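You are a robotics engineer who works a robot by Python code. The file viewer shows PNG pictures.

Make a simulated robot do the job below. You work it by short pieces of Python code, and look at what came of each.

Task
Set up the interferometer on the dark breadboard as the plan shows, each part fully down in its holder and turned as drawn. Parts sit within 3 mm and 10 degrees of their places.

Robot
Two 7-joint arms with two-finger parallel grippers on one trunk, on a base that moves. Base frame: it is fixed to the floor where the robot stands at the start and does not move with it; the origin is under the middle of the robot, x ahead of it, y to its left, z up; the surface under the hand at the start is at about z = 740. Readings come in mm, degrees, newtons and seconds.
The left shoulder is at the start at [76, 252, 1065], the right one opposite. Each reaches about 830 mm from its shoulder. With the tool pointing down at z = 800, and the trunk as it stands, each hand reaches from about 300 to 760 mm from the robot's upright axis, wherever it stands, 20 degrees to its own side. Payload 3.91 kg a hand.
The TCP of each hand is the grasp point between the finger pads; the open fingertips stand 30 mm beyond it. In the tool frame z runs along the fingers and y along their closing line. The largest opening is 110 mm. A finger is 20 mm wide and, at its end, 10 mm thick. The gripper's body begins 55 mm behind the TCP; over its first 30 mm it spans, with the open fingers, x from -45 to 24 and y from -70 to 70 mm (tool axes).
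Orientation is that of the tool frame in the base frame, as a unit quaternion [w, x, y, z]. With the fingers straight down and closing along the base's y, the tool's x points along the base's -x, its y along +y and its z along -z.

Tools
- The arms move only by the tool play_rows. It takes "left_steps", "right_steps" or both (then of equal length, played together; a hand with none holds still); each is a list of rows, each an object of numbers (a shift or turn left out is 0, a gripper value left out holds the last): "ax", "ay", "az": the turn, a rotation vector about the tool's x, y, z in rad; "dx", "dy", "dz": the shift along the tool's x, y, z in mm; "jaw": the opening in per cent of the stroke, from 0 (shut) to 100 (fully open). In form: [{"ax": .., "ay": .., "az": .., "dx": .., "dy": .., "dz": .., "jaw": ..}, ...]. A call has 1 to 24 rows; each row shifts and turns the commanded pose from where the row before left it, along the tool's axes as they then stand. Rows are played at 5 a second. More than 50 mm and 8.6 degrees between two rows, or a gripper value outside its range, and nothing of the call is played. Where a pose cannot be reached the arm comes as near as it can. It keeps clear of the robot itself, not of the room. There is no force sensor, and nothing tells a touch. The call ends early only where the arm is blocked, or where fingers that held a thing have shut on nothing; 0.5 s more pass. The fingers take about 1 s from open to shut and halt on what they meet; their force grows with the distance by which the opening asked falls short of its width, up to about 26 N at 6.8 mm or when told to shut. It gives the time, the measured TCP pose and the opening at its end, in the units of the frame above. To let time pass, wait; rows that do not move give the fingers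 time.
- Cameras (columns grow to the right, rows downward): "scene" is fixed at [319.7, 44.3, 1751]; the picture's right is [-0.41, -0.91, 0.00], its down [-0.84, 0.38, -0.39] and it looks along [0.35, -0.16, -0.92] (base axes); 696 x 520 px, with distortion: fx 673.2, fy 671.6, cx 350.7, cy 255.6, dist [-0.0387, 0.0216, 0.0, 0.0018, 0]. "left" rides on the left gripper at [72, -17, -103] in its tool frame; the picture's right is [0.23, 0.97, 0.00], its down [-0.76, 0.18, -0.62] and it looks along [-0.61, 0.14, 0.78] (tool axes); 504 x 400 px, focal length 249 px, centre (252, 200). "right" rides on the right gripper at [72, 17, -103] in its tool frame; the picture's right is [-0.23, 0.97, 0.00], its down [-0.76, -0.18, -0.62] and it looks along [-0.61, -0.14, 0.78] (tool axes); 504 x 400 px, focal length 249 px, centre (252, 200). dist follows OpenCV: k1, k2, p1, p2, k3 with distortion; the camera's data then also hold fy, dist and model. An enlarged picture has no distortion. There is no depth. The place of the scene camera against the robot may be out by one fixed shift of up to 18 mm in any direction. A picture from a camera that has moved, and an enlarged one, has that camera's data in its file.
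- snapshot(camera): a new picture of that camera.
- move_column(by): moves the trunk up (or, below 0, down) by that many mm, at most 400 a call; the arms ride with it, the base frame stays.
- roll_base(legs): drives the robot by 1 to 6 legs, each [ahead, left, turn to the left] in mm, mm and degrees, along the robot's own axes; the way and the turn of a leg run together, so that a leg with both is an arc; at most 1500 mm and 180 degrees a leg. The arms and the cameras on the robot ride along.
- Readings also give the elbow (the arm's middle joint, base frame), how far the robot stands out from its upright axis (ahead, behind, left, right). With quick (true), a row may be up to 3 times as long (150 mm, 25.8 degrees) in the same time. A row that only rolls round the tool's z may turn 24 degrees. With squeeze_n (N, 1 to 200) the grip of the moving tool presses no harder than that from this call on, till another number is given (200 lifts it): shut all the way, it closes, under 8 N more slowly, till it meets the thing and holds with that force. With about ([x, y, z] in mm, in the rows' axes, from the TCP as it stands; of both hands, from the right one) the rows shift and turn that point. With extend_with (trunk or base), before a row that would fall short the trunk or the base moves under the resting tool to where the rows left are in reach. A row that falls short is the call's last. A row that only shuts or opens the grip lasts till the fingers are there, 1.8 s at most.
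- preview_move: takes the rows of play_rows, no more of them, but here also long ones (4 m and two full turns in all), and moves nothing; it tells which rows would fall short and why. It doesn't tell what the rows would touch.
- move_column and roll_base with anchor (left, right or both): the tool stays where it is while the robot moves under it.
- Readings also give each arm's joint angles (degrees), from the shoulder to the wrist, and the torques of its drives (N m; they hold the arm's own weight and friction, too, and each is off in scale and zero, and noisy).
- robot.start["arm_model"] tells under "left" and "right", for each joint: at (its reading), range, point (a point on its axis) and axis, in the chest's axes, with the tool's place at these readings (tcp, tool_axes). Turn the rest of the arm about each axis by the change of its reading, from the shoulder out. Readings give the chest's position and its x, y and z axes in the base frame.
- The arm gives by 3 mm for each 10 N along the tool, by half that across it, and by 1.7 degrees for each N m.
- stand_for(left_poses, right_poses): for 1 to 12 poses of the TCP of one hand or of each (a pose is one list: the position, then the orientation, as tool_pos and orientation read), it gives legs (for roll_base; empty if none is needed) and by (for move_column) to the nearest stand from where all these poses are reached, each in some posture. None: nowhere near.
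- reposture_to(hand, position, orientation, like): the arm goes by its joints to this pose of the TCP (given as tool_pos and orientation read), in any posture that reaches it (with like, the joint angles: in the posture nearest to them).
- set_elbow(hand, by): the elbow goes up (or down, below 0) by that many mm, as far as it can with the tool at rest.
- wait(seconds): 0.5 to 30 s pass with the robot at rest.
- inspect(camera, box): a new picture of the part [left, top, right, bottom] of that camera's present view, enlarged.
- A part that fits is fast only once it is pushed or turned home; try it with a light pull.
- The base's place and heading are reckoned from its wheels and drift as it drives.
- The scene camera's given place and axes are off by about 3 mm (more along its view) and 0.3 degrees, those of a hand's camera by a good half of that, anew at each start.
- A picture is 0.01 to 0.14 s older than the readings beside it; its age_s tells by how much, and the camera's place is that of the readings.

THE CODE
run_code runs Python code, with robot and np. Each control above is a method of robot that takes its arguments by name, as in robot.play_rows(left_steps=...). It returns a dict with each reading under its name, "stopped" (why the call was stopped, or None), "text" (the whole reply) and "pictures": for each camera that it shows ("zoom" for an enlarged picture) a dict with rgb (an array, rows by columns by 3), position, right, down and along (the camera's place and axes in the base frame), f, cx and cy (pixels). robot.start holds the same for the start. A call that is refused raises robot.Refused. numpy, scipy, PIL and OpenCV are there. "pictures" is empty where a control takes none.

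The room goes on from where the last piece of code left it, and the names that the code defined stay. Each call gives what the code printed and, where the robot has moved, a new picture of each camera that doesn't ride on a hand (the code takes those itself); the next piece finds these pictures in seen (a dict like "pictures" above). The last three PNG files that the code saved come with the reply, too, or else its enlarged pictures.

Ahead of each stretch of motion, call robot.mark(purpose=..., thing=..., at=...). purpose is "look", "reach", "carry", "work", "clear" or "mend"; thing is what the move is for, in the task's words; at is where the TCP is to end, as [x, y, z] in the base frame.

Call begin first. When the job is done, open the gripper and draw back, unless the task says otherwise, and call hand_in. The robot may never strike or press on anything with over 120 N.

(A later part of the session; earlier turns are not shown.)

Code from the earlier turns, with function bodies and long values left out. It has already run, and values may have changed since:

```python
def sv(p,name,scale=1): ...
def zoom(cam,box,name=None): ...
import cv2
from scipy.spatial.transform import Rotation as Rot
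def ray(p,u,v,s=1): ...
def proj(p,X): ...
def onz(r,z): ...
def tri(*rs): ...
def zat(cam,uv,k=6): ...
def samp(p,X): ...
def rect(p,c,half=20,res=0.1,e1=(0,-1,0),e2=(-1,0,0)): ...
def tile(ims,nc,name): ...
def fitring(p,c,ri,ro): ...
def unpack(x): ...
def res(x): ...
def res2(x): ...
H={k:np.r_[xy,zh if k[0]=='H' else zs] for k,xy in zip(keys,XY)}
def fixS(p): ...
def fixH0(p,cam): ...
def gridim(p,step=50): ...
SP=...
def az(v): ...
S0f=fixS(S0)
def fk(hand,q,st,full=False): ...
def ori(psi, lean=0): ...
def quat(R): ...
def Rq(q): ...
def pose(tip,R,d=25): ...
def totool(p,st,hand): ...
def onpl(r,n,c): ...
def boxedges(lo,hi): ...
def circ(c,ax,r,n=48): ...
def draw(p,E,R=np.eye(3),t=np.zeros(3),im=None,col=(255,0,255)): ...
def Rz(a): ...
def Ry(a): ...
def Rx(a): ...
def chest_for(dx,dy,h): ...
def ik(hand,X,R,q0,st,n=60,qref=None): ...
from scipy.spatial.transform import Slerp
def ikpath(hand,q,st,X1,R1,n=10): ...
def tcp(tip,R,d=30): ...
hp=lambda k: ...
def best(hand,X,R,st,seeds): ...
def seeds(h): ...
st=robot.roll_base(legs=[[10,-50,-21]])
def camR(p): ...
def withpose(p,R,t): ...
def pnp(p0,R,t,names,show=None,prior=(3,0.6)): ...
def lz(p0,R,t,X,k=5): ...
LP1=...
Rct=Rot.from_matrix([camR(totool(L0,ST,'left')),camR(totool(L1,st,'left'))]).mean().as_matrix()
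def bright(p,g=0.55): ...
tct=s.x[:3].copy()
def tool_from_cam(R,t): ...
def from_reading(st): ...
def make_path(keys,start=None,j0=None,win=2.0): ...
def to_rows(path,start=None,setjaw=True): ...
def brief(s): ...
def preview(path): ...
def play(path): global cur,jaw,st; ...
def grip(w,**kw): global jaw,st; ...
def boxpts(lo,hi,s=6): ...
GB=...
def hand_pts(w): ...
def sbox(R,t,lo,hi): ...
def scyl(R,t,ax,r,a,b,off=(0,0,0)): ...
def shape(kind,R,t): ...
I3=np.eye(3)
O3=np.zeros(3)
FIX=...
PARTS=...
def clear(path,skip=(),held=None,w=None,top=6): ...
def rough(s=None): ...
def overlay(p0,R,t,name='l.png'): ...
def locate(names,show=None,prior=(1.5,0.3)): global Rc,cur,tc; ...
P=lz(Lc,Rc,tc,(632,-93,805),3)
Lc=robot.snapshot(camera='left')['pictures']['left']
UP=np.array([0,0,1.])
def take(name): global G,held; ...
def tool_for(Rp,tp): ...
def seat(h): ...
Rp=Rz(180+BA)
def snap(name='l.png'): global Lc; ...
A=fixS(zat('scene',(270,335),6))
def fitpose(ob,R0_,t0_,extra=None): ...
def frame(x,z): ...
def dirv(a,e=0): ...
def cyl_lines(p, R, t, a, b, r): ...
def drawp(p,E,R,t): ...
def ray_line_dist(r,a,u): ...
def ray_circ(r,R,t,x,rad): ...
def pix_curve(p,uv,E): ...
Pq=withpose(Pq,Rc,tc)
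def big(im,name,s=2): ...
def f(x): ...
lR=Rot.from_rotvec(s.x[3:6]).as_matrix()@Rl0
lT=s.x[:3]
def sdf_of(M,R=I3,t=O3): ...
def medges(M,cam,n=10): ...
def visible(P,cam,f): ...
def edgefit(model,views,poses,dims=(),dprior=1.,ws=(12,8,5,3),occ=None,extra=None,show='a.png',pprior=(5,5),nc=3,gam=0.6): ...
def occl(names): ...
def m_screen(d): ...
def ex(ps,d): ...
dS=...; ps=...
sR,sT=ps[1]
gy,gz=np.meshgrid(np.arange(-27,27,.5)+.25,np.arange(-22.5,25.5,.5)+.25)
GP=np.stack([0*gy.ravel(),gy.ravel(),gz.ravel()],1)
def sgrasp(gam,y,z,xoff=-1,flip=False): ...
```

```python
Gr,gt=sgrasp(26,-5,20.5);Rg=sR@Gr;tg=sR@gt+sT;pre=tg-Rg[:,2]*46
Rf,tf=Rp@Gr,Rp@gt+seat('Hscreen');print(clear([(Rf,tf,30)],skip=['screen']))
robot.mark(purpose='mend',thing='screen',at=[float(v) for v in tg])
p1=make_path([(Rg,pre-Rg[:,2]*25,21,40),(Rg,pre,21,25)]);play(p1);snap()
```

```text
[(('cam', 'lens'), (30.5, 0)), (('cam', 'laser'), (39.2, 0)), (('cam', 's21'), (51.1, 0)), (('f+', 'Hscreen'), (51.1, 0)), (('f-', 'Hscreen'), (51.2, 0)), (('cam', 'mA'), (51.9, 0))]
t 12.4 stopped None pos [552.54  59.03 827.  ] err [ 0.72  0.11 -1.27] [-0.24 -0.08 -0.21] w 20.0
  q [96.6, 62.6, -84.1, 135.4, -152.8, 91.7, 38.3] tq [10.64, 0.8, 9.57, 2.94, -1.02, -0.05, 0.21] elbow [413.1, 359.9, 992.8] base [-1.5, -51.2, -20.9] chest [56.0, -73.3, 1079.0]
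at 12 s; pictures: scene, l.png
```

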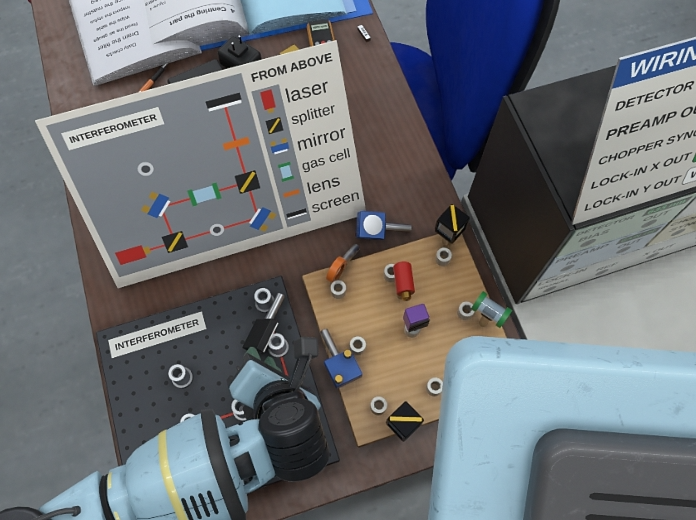

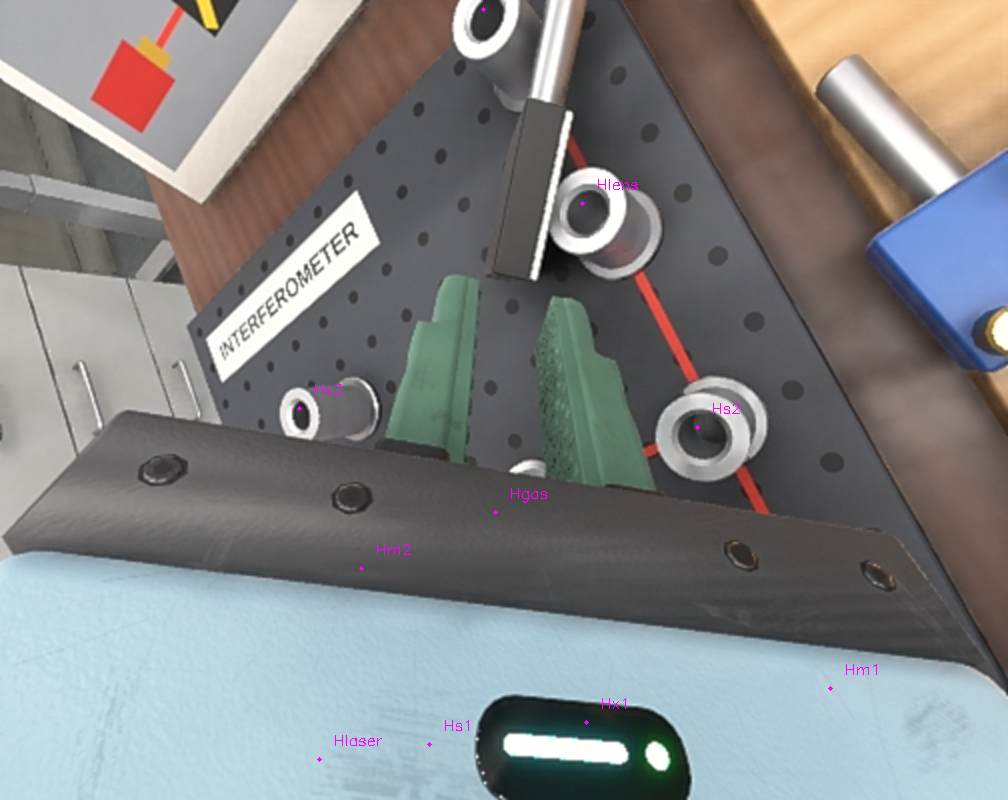

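```python
fitring0=fitring
def fitring(p,c,ri,ro):
    im=rect(p,c,22,0.2).astype(np.float32).mean(-1);a=(np.arange(150)-74.5)*0.2;r=np.hypot(a[:,None],a[None])
    K=((r>ri)&(r<ri+1.5))*1.5-((r<ri)&(r>ri-1.8))*1.5+((r<ro)&(r>ro-1.5))*1.-((r>ro)&(r<ro+1.35))*1.;K=(K-K[K!=0].mean()*(K!=0)).astype(np.float32)
    S=cv2.matchTemplate(im,K,cv2.TM_CCORR);i,j=np.unravel_index(S.argmax(),S.shape)
    return fitring0(p,np.array(c)+[-(i-35)*0.2,-(j-35)*0.2,0],ri,ro)
locate(['Hlens','Hscreen','Hs2','Hx2'],'rings.png',prior=(2,0.4))
Q1=lz(Lc,Rc,tc,sT-sR[:,2]*10,2.4);A2=fixS(zat('scene',(268,325),6))
def ex(ps,d):
    (R0_,t0_),(R,t)=ps
    return np.array([(min((R@np.array(c)+t)[2] for c in((d[1],-d[2],d[3]),(d[1],-d[2],d[4])))-752.3)*3,(t0_[2]-822.3)*10])
ps,dS=edgefit(m_screen,[(A2,1),(Q1,1),(Pq,1),(SP['screen'],0),(LP1['screen'],0),(P,0)],ps,dS,ws=(14,9,7,5,3,2),occ=occl(['s20','Hlens','Hscreen']),extra=ex,show='fit1.png')
print(ps)
```

```text
pnp corr [ 1.68  0.42 -0.98 -0.3  -0.32 -0.31] res mm {'Hlens': 0.12, 'Hscreen': 0.16, 'Hs2': 0.1, 'Hx2': 0.07}
true-cmd [ 2.59 -0.33 -1.09] [-0.3  -0.32 -0.31] true-reading [ 1.87 -0.43  0.18] [-0.07 -0.24 -0.1 ]
n [126, 93, 57, 118, 138, 127] med res 0.28 dims [ -7.65   4.95  26.97 -23.26  25.81   5.83   6.36 -68.87] delta [ 0.33 -0.04 -0.01 -0.11 -0.71  0.02 -0.56  0.36  0.84 -0.16  0.32 -0.31]
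[(array([[-0.99, -0.11,  0.01],
       [ 0.11, -0.99, -0.  ],
       [ 0.01, -0.  ,  1.  ]]), array([635.69, -93.19, 822.3 ])), (array([[-0.61, -0.43, -0.67],
       [-0.54, -0.39,  0.74],
       [-0.58,  0.81,  0.  ]]), array([613.48,  43.88, 777.76]))]
at 12 s; pictures: rings.png
```

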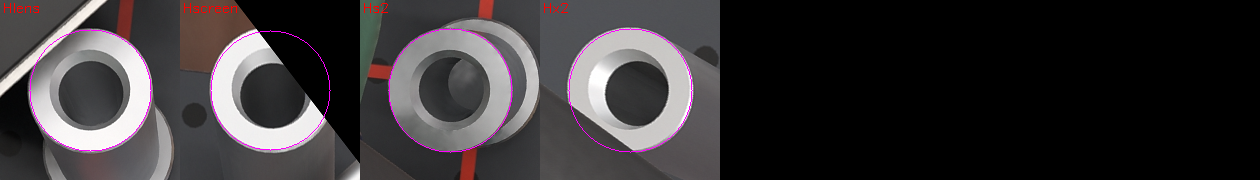

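View /workdir/runs/start0/fit1.png

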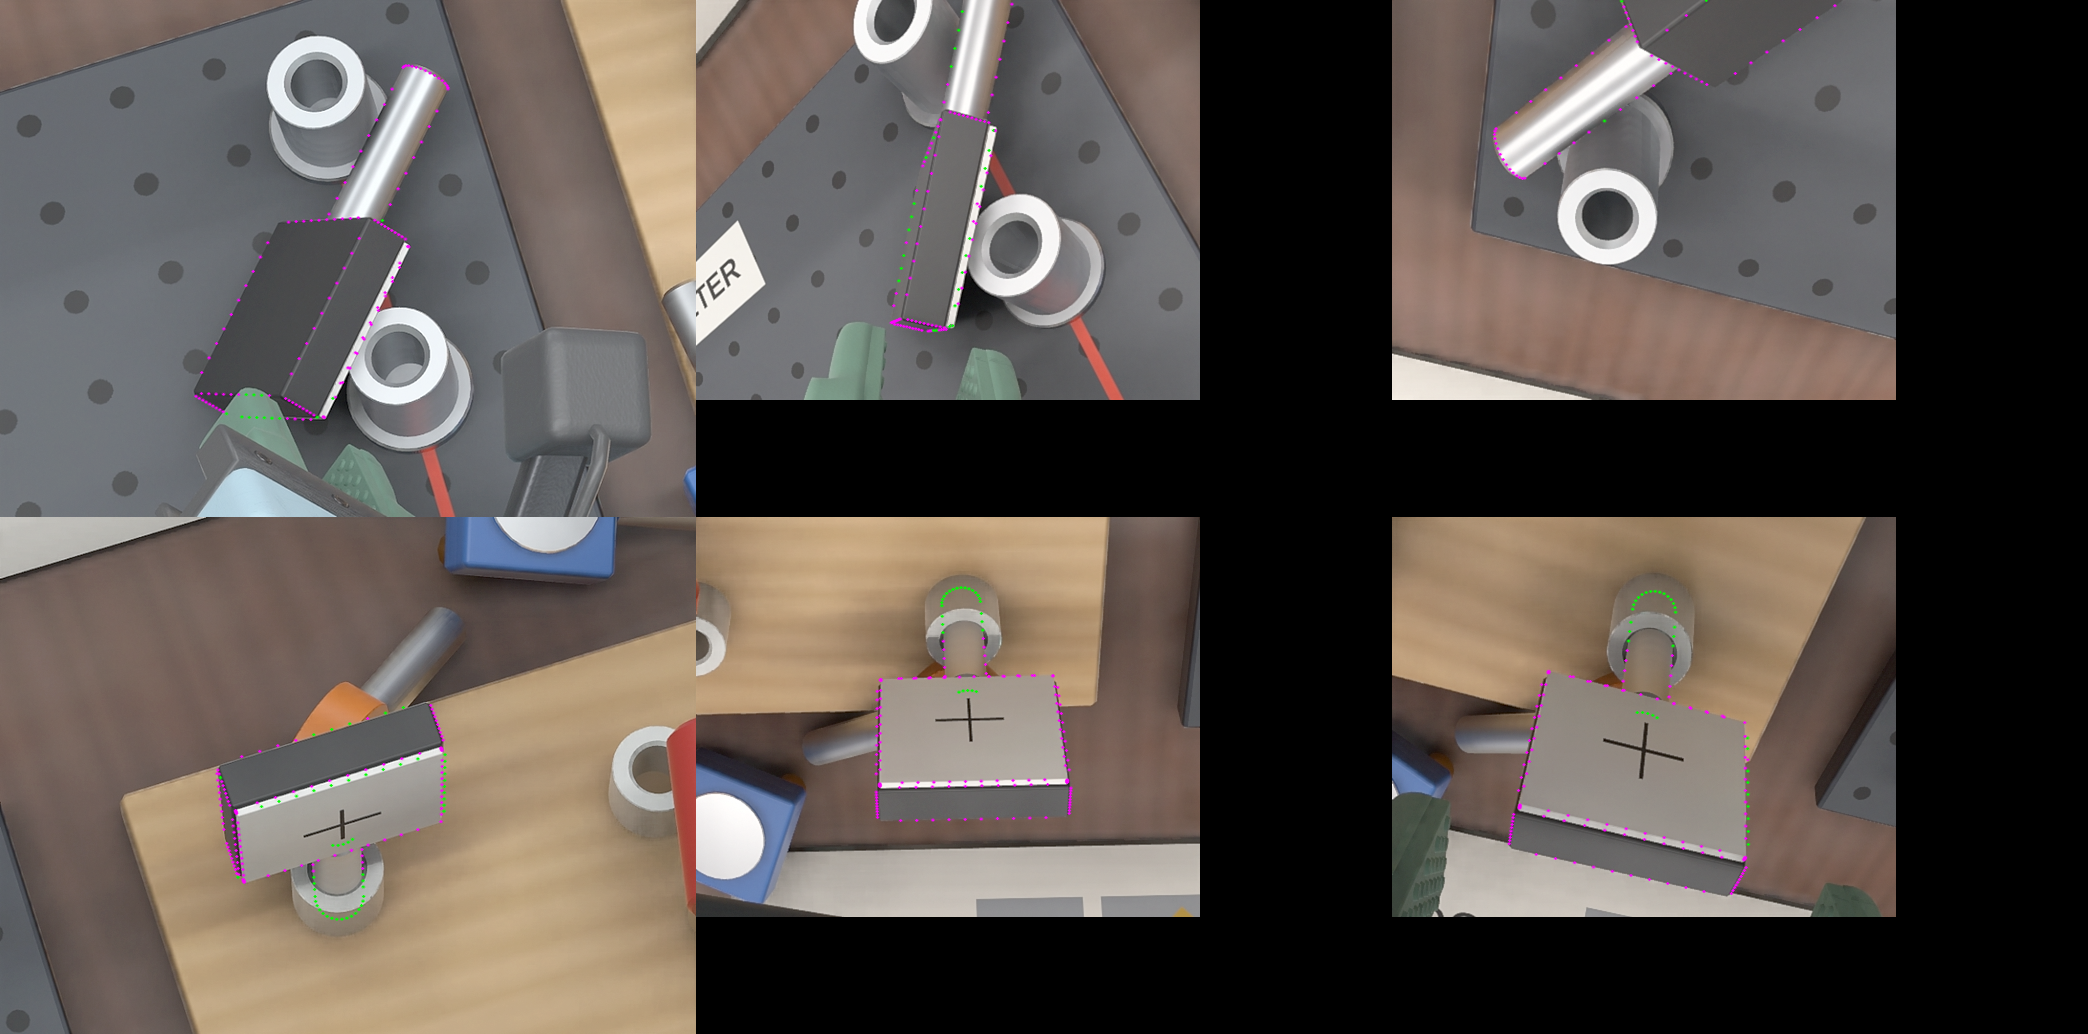

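```python
sR,sT=ps[1];PARTS['screen']=('screen',sR,sT)
Gr,gt=sgrasp(26,-5,20.3,xoff=-0.9);Rg=sR@Gr;tg=sR@gt+sT
p1=make_path([(Rg,tg-Rg[:,2]*40,None,7),(Rg,tg,None,12)],win=1.)
print(clear(p1,w=20));print([(Rg.T@(r[1]-tg)).round(1) for r in p1])
play(p1);snap('l0.png')
locate(['Hlens','Hx2'],'rings.png',prior=(0.7,0.1))
Q2=lz(Lc,Rc,tc,sT+sR[:,2]*10,2);big(draw(Q2,boxedges((-7.6,-27,-23.2),(5,27,25.8)),sR,sT),'a.png')
```

```text
[(('f+', 'Hlens'), (2.5, 3)), (('f+', 'screen'), (3.1, 4)), (('f-', 'screen'), (4.9, 1)), (('f+', 'board'), (5.4, 4)), (('body', 'Hs2'), (7.8, 4)), (('f+', 'table'), (18.4, 4))]
[array([  0.3,   0. , -38.9]), array([ -0. ,   0. , -28.1]), array([  0. ,  -0. , -16.7]), array([ 0. , -0. , -5.4]), array([ 0., -0.,  0.])]
t 13.7 stopped None pos [581.45  61.02 796.  ] err [-1.47  0.32  0.41] [0.37 0.24 0.57] w 20.0
  q [94.4, 61.5, -84.9, 127.9, -154.6, 85.8, 36.4] tq [10.92, 1.16, 9.4, 2.9, -1.01, -0.07, 0.25] elbow [416.5, 358.1, 986.0] base [-1.5, -51.2, -20.9] chest [56.0, -73.3, 1079.1]
pnp corr [-0.05  0.47  1.23  0.19 -0.02 -1.14] res mm {'Hlens': 0.22, 'Hx2': 0.22}
true-cmd [1.03 0.25 1.41] [ 0.19 -0.02 -1.14] true-reading [ 2.5  -0.08  1.  ] [-0.18 -0.26 -1.7 ]
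at 14 s; pictures: scene, l0.png, rings.png, a.png
```

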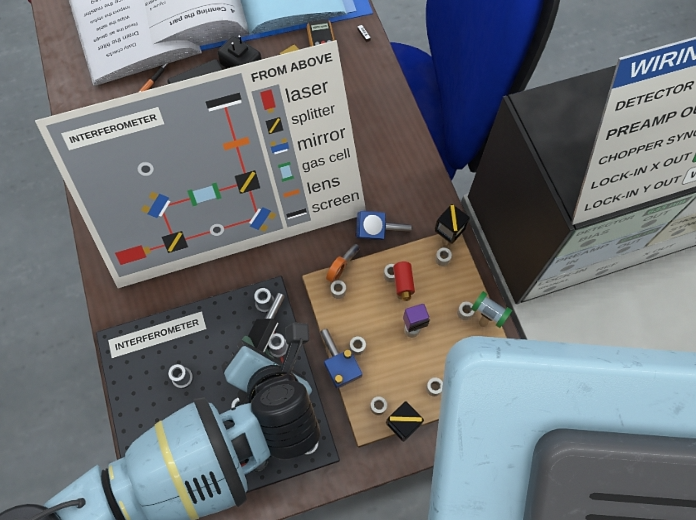

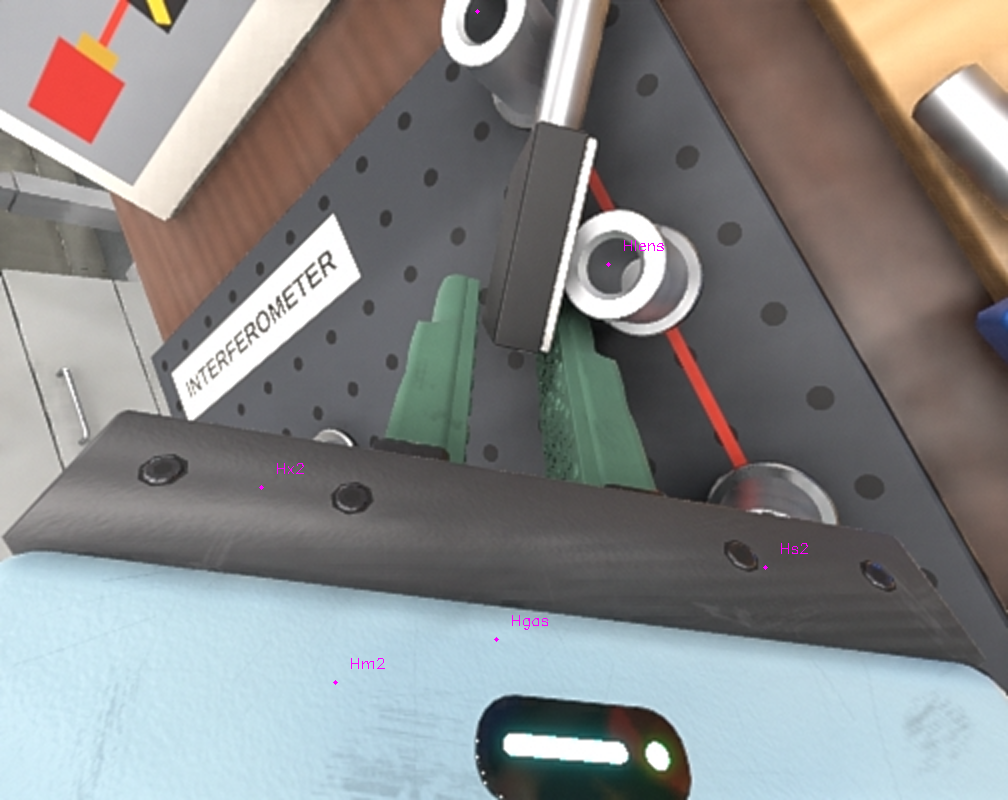

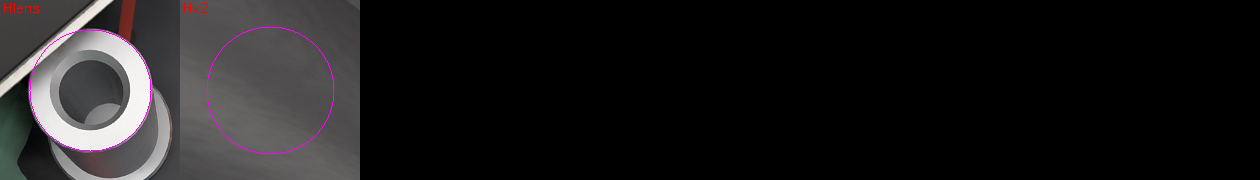

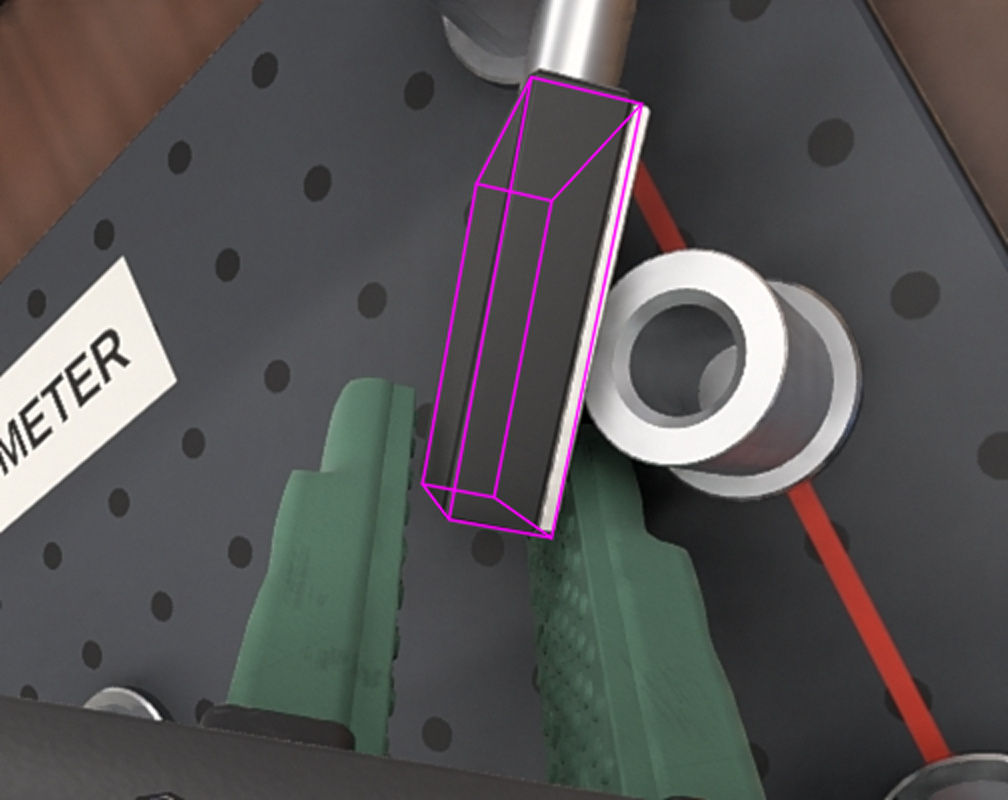

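```python
cur=[Rg,tg];locate(['Hlens'],None,prior=(0.7,0.1))
grip(0);take('screen')
def inhand(X=(0,0,-20),k=2):
    c=G[0]@np.array(X,float)+G[1];return lz(Lc,Rct,tct,c,k)
def fingers(w):
    F=[sbox(I3,O3,(-11,w/2,-50),(11,w/2+12,30)),sbox(I3,O3,(-11,-w/2-12,-50),(11,-w/2,30)),sbox(I3,O3,(-45,-56,-100),(22,56,-55))]
    return lambda X:np.min([f(X) for f in F],0)
I0=inhand();(g0,),_=edgefit(lambda d:m_screen(dS),[(I0,0)],[G],ws=(9,6,4,2),occ=fingers(14),show='i0.png')
play(make_path([(cur[0],cur[1]+UP*55,None,16)],win=1.5))
I1=inhand();(g1,),_=edgefit(lambda d:m_screen(dS),[(I1,0)],[g0],ws=(9,6,4,2),occ=fingers(14),show='i1.png')
```

```text
pnp corr [ 0.43  0.27  0.17  0.01 -0.02  0.  ] res mm {'Hlens': 0.02}
true-cmd [0.46 0.29 0.19] [ 0.01 -0.02  0.  ] true-reading [ 1.93 -0.03 -0.22] [-0.35 -0.26 -0.56]
t 14.3 stopped None pos [581.25  60.93 795.7 ] err [-2.13 -0.07 -0.08] [0.46 0.34 0.44] w 13.6
  q [94.4, 61.5, -84.9, 127.9, -154.7, 85.8, 36.4] tq [10.58, 1.07, 9.83, 2.98, -0.67, -0.08, 0.24] elbow [416.0, 359.1, 983.4] base [-1.5, -51.2, -20.9] chest [56.0, -73.3, 1079.1]
n [73] med res 0.2 dims [] delta [ 0.68 -0.45 -0.49  0.57  1.28 -0.06]
t 15.7 stopped None pos [579.65  60.94 851.3 ] err [-3.73 -0.06  0.52] [0.49 0.47 0.51] w 13.6
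  q [100.9, 62.8, -81.9, 131.5, -146.5, 90.4, 33.6] tq [11.31, 0.99, 10.64, 2.04, -1.05, -0.02, 0.26] elbow [417.9, 359.6, 1009.0] base [-1.5, -51.2, -20.9] chest [56.0, -73.3, 1078.8]
n [82] med res 0.19 dims [] delta [-0.06 -0.05 -0.12 -0.03 -0.21  0.08]
at 16 s; pictures: scene, i0.png, i1.png
```

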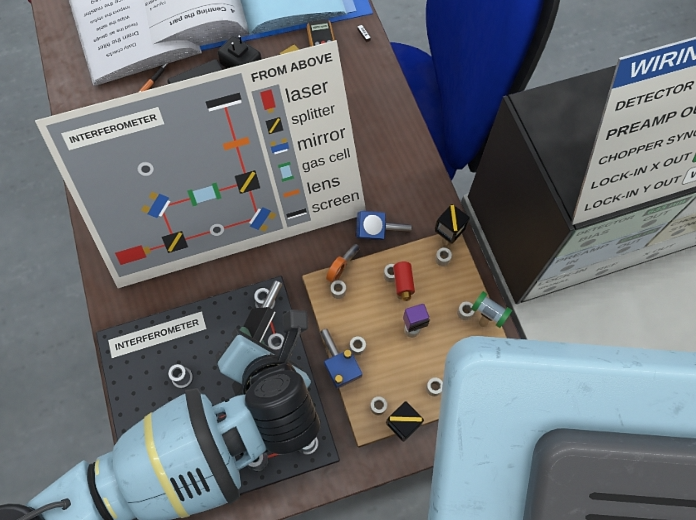

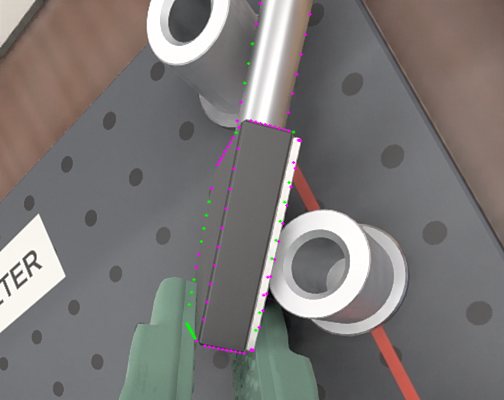

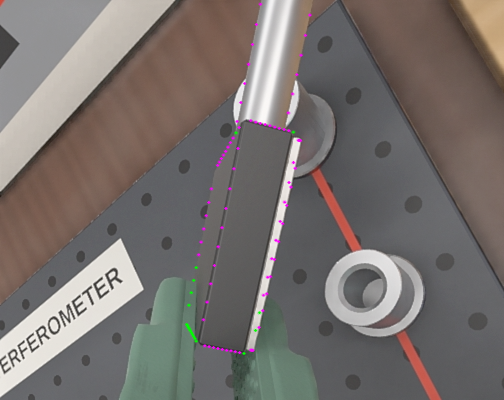

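```python
snap();locate(['Hlens'],'rings.png',prior=(0.8,0.1))
def scene_in_tool(X,k=6):
    p=fixS(zat('scene',proj(S0f,X),k));return withpose(p,cur[0].T@camR(p),cur[0].T@(p['position']-cur[1]))
G=list(g1);Sx=scene_in_tool(cur[0]@(G[1]-20*G[0][:,2])+cur[1])
(g2,),_=edgefit(lambda d:m_screen(dS),[(I1,0),(Sx,0)],[G],ws=(9,6,4,2),occ=fingers(14),show='i1.png')
print(g2,g2[1]-69*g2[0][:,2],g1[1]-69*g1[0][:,2])
```

```text
pnp corr [-1.28 -0.68 -0.3  -0.03  0.05 -0.  ] res mm {'Hlens': 0.04}
true-cmd [-1.38 -0.74 -0.35] [-0.03  0.05 -0.  ] true-reading [ 2.35 -0.68 -0.87] [-0.52 -0.42 -0.51]
n [83, 105] med res 0.32 dims [] delta [-0.27 -0.04 -0.41 -0.14 -1.22 -0.02]
(array([[-0.  ,  0.44, -0.9 ],
       [ 1.  ,  0.01,  0.  ],
       [ 0.01, -0.9 , -0.44]]), array([20.77,  0.93, 32.21])) [82.71  0.73 62.61] [83.61  0.71 61.7 ]
at 16 s; pictures: l.png, rings.png, i1.png
```

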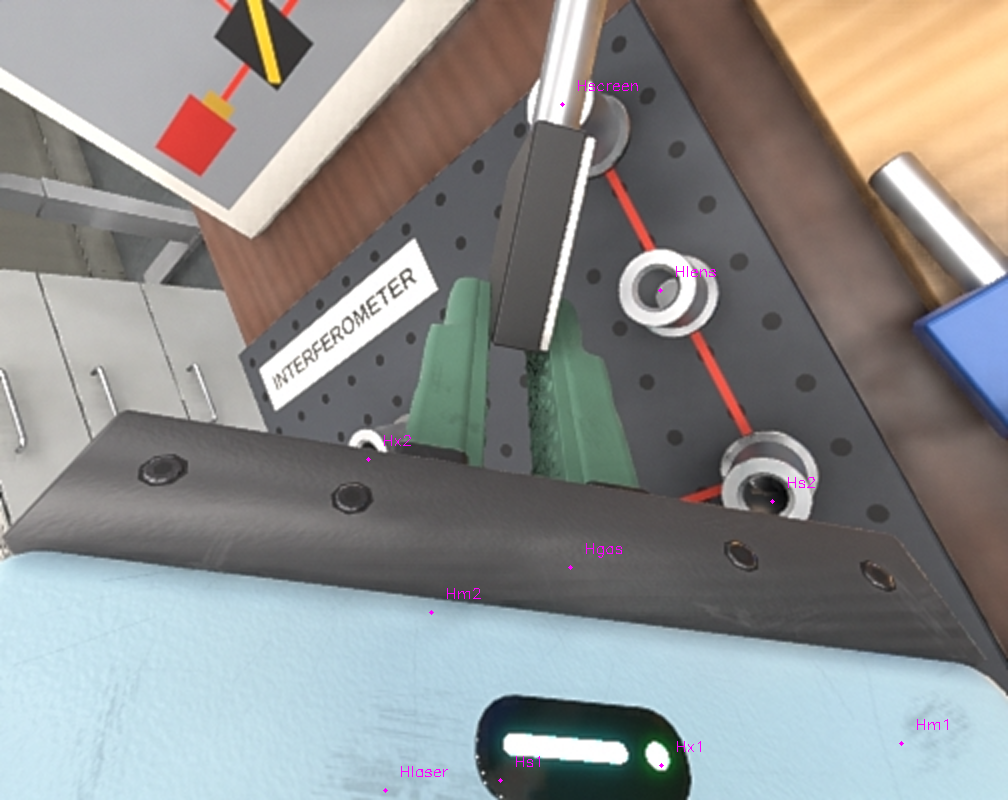

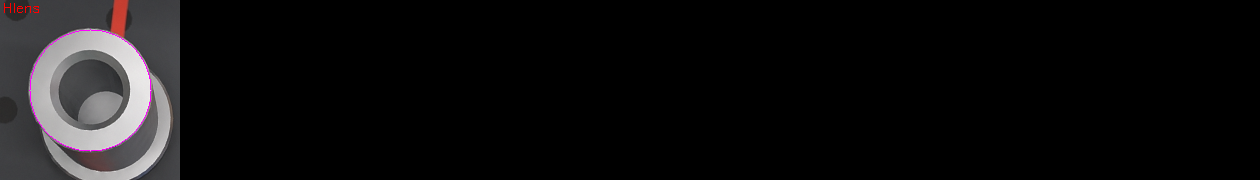

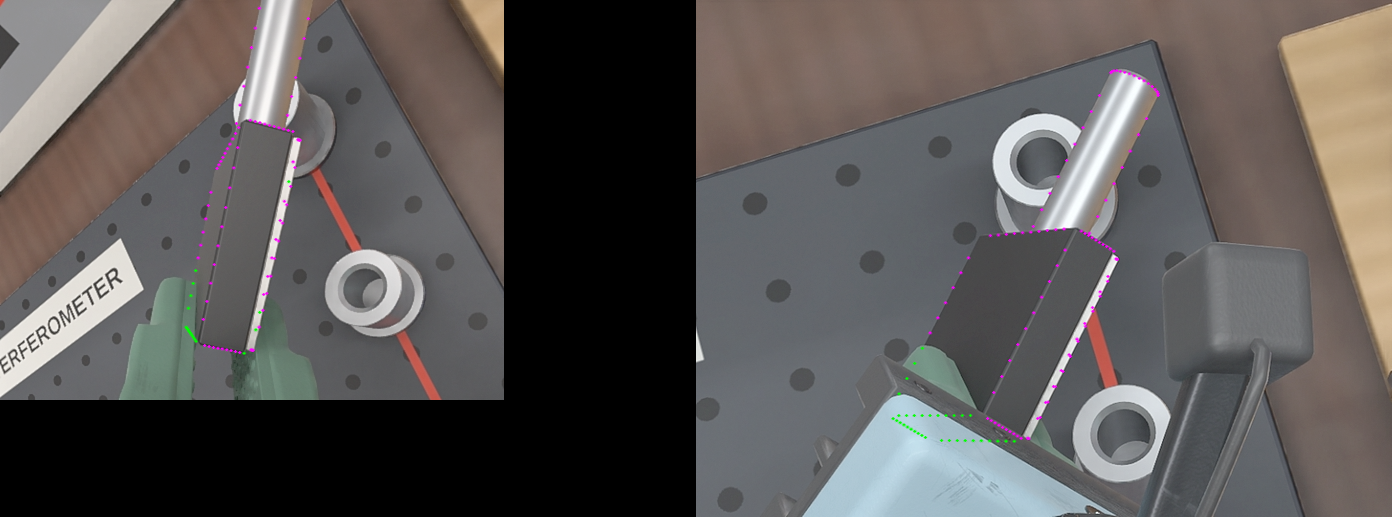

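```python
G=list(g2)
def seat(h):return H[h]+UP*39
def partpts(kind):
    g=np.stack(np.meshgrid(np.arange(-33,34,3),np.arange(-30,31,3),np.arange(-69,30,3),indexing='ij'),-1).reshape(-1,3).astype(float)
    d=shape(kind,I3,O3)(g);return g[(d<=0.3)&(d>-3)]@G[0].T+G[1]
Rf,tf=tool_for(Rp,seat('Hscreen'))
def mid(Ra,Rb,a):return Slerp([0,1],Rot.from_matrix([Ra,Rb]))(a).as_matrix()
robot.mark(purpose='carry',thing='screen',at=[float(v) for v in tf])
p=make_path([(mid(cur[0],Rf,.5),(cur[1]+tf)/2+UP*60,None,25),(Rf,tf+UP*55,None,25),(Rf,tf+UP*38,None,12)],win=2)
print(len(p),preview(p),clear(p,w=14,held=partpts('screen')))
assert clear(p,w=14,held=partpts('screen'))[0][1][0]>7
play(p);snap()
```

```text
15 every row is in reach [(('part', 'Hscreen'), (8.0, 14)), (('part', 'Hlens'), (32.3, 0)), (('f+', 'Hlens'), (33.2, 0)), (('part', 'board'), (45.0, 14)), (('cam', 'laser'), (52.1, 14)), (('f-', 'Hlens'), (53.0, 0))]
t 18.9 stopped None pos [664.22   0.33 899.5 ] err [-0.23  1.33 -0.37] [0.01 0.42 0.53] w 13.6
  q [132.8, 6.5, -135.2, 56.3, -90.5, 115.0, -37.7] tq [20.16, -2.39, 5.67, -2.38, -0.86, 0.53, 0.25] elbow [478.1, 55.0, 1113.2] base [-1.5, -51.2, -20.9] chest [56.1, -73.3, 1078.9]
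at 19 s; pictures: scene, l.png
```

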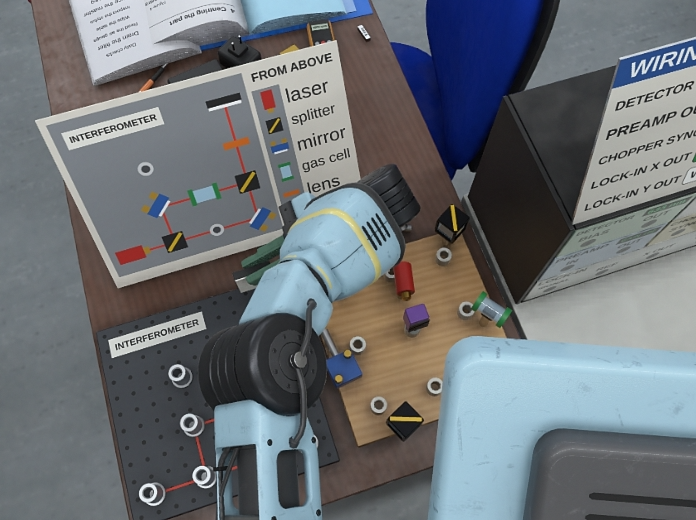

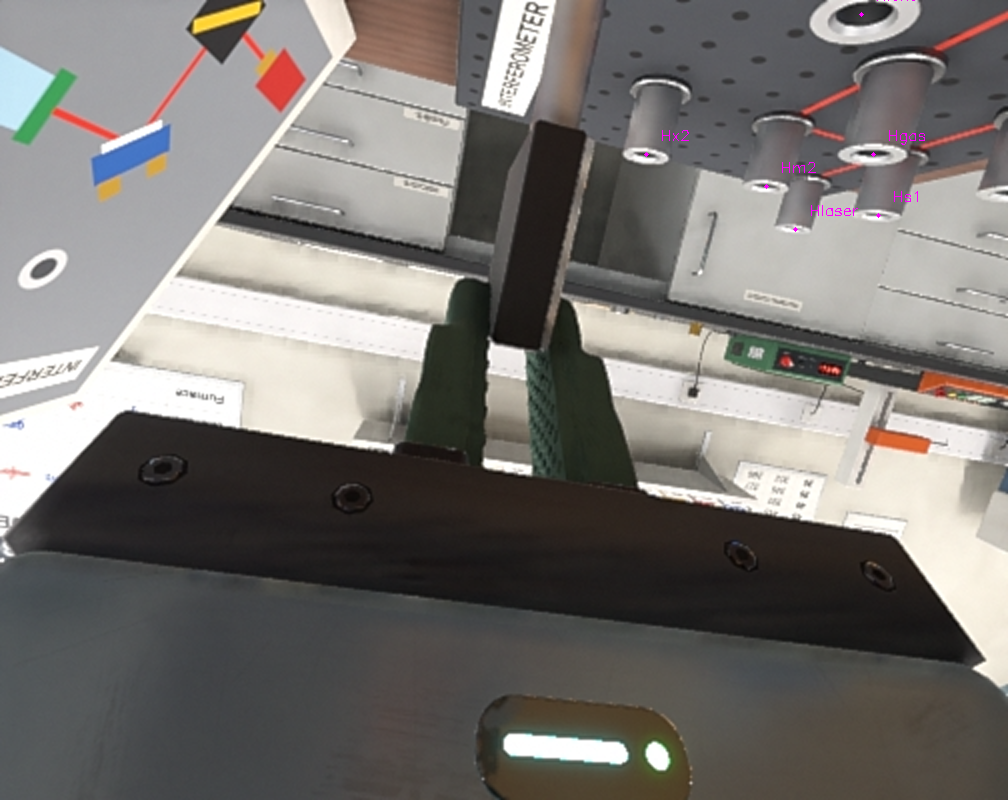

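```python
def locate2(names,show='rings.png',pprior=(2,0.4),occ=None,ws=(12,8,5,3,2),setcur=True):
    global cur,Rc,tc
    R,t=rough();V=[]
    for k in names:
        D=H[k]-t;kk=float(np.clip((D@R[:,2])**2/np.linalg.norm(D)/36,2,6))
        p=withpose(zat('left',proj(withpose(Lc,R,t),H[k]-UP*10),kk),Rct,tct);V.append((p,0))
    c0=cur[1].copy()
    def model(d):
        M=[]
        for k in names:
            o=tuple(H[k]-c0)
            M+=[('c',2,d[0],-30,0,o),('c',2,d[1],-0.001,0,o)] if k[0]=='H' else [('c',2,d[2],-20,0,o),('c',2,d[3],-0.001,0,o)]
        return M
    (g,),d=edgefit(model,V,[(cur[0].T,O3)],[12.35,8.05,11.95,7.75],dprior=0.1,ws=ws,occ=occ or fingers(st['left_gripper_width']),show=show,pprior=pprior,gam=1)
    Rn=g[0].T;tn=c0-Rn@g[1];Rr,tr=from_reading(st)
    print('true-cmd',tn-cur[1],np.degrees(Rot.from_matrix(Rn@cur[0].T).as_rotvec()),'true-reading',tn-tr,np.degrees(Rot.from_matrix(Rn@Rr.T).as_rotvec()))
    if setcur:cur=[Rn,tn];Rc,tc=rough()
    return Rn,tn
def foot(h,c=None):
    c=c or cur;R=c[0]@G[0];t=c[0]@G[1]+c[1];print('foot-holder',t-69*R[:,2]-H[h],'tilt deg',np.degrees(R[:2,2]),'yaw',round(az(R[:,0]),1))
c_=list(cur)
locate(['Hlens','Hx2','Hgas','Hm2','Hs1'],'r0.png',prior=(2,0.4));foot('Hscreen');cur=list(c_)
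locate2(['Hlens','Hx2','Hgas','Hm2','Hs1','Hlaser']);foot('Hscreen')
I2=inhand();(g3,),_=edgefit(lambda d:m_screen(dS),[(I2,0)],[G],ws=(6,4,2),occ=fingers(14),show='i1.png',pprior=(.3,.3))
```

```text
pnp corr [ 2.75  0.04 -0.76 -0.09  0.34  0.47] res mm {'Hlens': 0.1, 'Hx2': 0.05, 'Hgas': 0.16, 'Hm2': 0.03, 'Hs1': 0.06}
true-cmd [ 1.84  0.02 -0.93] [-0.09  0.34  0.47] true-reading [ 2.07 -1.3  -0.56] [-0.1  -0.08 -0.06]
foot-holder [ 1.07 -0.13  7.04] tilt deg [0.34 0.09] yaw 174.1
n [628, 102, 273, 239, 205, 309] med res 0.31 dims [12.52  6.49 11.95  7.75] delta [ 0.54  1.52 -0.41  0.57 -0.09 -0.08]
true-cmd [1.58 0.46 0.29] [-0.06  0.33  0.47] true-reading [ 1.8  -0.87  0.66] [-0.07 -0.1  -0.06]
foot-holder [0.83 0.36 8.26] tilt deg [0.33 0.06] yaw 174.1
n [79] med res 0.36 dims [] delta [ 0.01 -0.16 -0.07 -0.13  0.15  0.23]
at 19 s; pictures: r0.png, rings.png, i1.png
```

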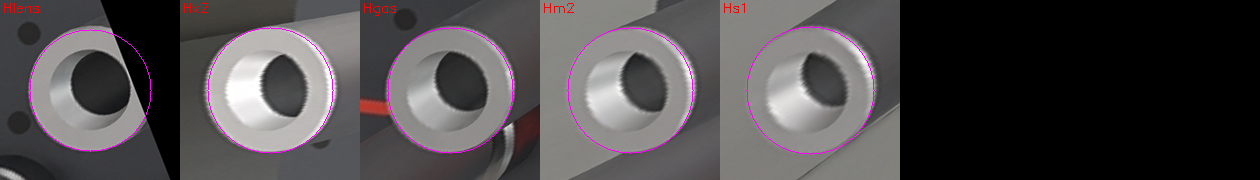

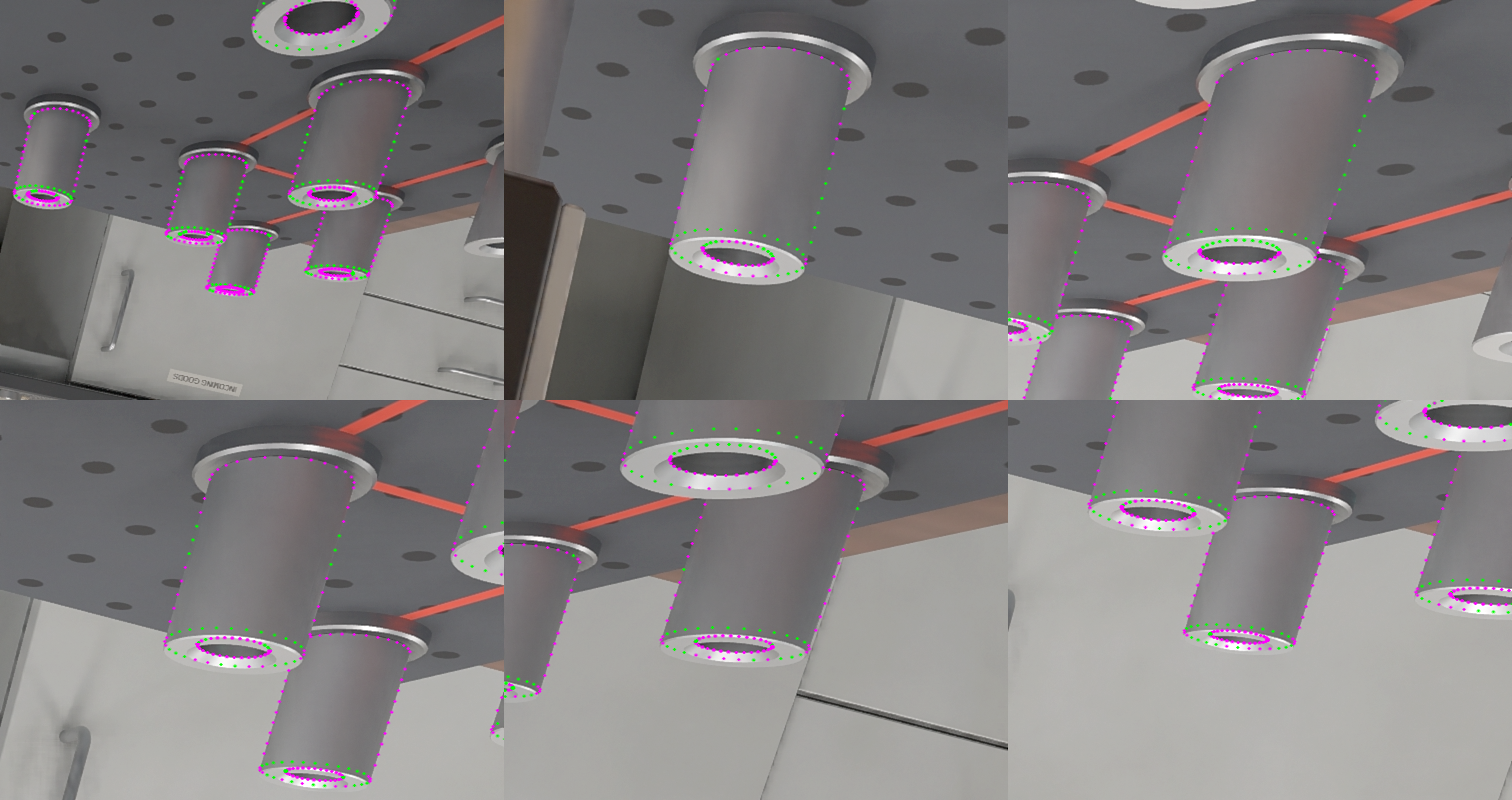

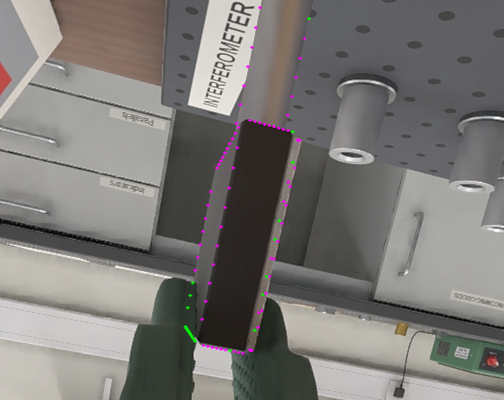

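```python
cur=list(c_);locate(['Hlens','Hx2','Hgas','Hm2','Hs1'],None,prior=(2,0.4))
Rf,tf=tool_for(Rp,seat('Hscreen'))
play(make_path([(Rf,tf+UP*34,None,3),(Rf,tf+UP*22,None,4)],win=1))
snap();locate(['Hx2','Hgas','Hm2','Hs1'],'r0.png',prior=(1,0.3));foot('Hscreen')
I2=inhand();(g3,),_=edgefit(lambda d:m_screen(dS),[(I2,0)],[G],ws=(6,4,2),occ=fingers(14),show='i1.png',pprior=(.3,.3))
```

```text
pnp corr [ 2.62  0.15 -0.89 -0.08  0.35  0.46] res mm {'Hlens': 0.11, 'Hx2': 0.05, 'Hgas': 0.16, 'Hm2': 0.03, 'Hs1': 0.05}
true-cmd [ 1.74  0.14 -1.03] [-0.08  0.35  0.46] true-reading [ 1.97 -1.19 -0.66] [-0.09 -0.08 -0.07]
t 20.4 stopped None pos [662.82   0.64 883.  ] err [-1.63  1.64 -0.87] [ 0.35  0.02 -0.09] w 13.6
  q [131.2, 6.1, -135.5, 56.4, -91.2, 114.0, -36.4] tq [19.22, -1.46, 5.67, -2.51, -0.8, 0.48, 0.26] elbow [478.3, 54.4, 1099.2] base [-1.5, -51.2, -20.9] chest [56.0, -73.3, 1078.9]
pnp corr [-0.34 -0.13 -1.44  0.22 -0.02 -0.08] res mm {'Hx2': 0.06, 'Hgas': 0.05, 'Hm2': 0.07, 'Hs1': 0.03}
true-cmd [-0.18 -0.19 -0.96] [ 0.22 -0.02 -0.08] true-reading [ 1.45 -1.83 -0.09] [-0.13 -0.04  0.01]
foot-holder [-0.12  0.19 -8.89] tilt deg [-0.02 -0.22] yaw 173.6
n [84] med res 0.26 dims [] delta [-0.    0.03 -0.12  0.12  0.11  0.14]
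at 20 s; pictures: scene, l.png, r0.png, i1.png
```

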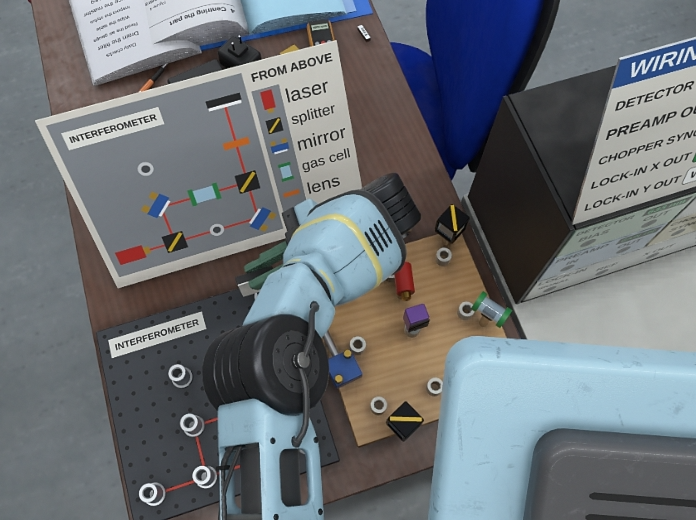

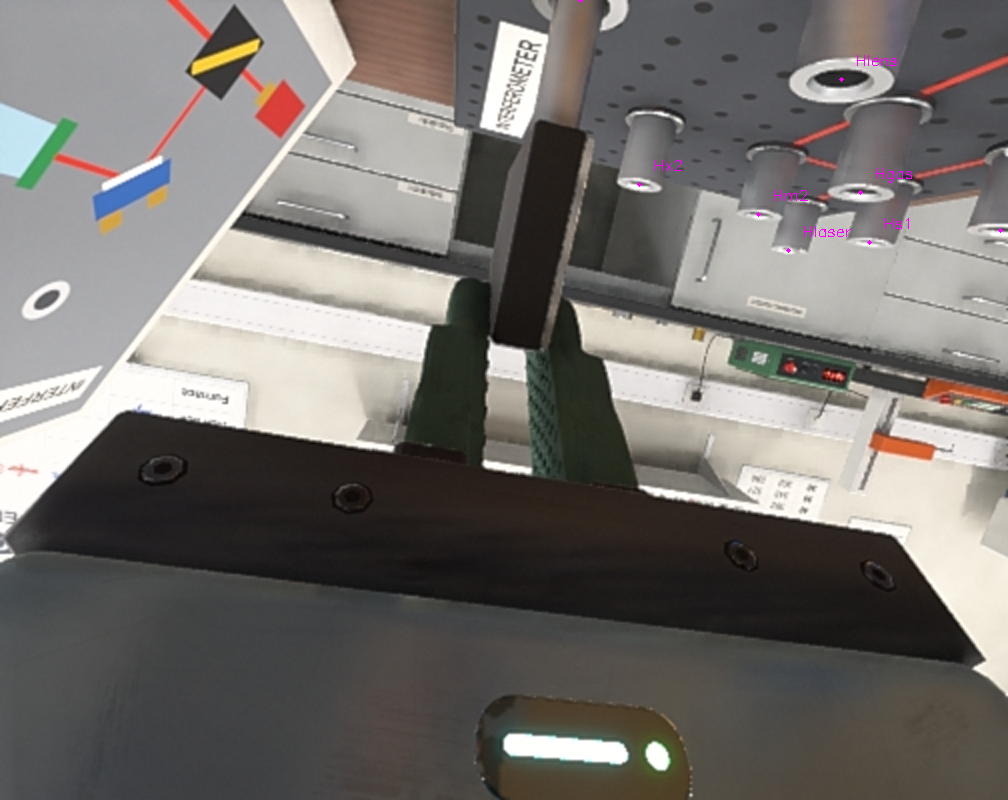

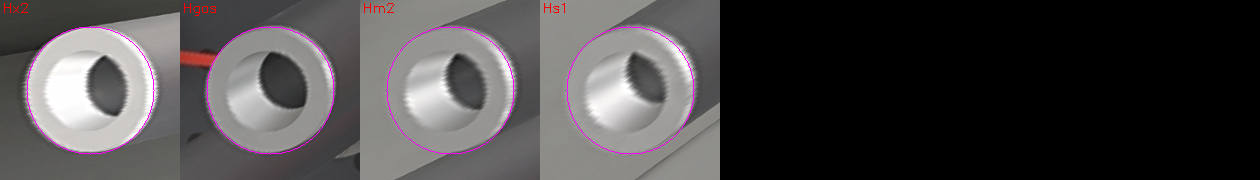

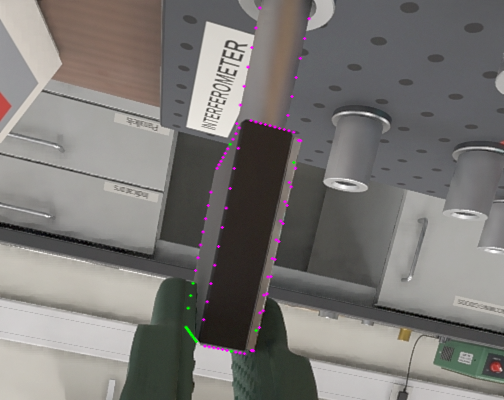

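```python
play(make_path([(Rf,tf-UP*1.2,None,6)],win=1.2))
snap();locate(['Hlens','Hx2','Hgas','Hm2'],'r0.png',prior=(1,0.3));foot('Hscreen')
I2=inhand();(g3,),_=edgefit(lambda d:m_screen(dS),[(I2,0)],[G],ws=(6,4,2),occ=fingers(14),show='i1.png',pprior=(.5,.5))
```

```text
t 21.7 stopped None pos [661.83   1.25 862.5 ] err [-2.62  2.24  1.83] [ 0.27 -0.13  0.01] w 13.6
  q [128.8, 5.6, -135.7, 54.9, -91.8, 112.7, -35.6] tq [19.4, -2.18, 5.22, -2.44, -0.43, 0.67, 0.15] elbow [476.8, 48.3, 1088.6] base [-1.5, -51.2, -20.9] chest [56.1, -73.4, 1078.9]
pnp corr [-0.59 -0.38  0.93  0.15 -0.19 -0.12] res mm {'Hlens': 0.12, 'Hx2': 0.1, 'Hgas': 0.14, 'Hm2': 0.14}
true-cmd [-0.39 -0.42  1.25] [ 0.15 -0.19 -0.12] true-reading [ 2.23 -2.67 -0.58] [-0.12 -0.06 -0.13]
foot-holder [ -0.02  -0.15 -29.9 ] tilt deg [-0.19 -0.15] yaw 173.5
n [79] med res 0.22 dims [] delta [ 0.07 -0.04 -0.36  0.2   0.11 -0.05]
at 22 s; pictures: scene, l.png, r0.png, i1.png
```

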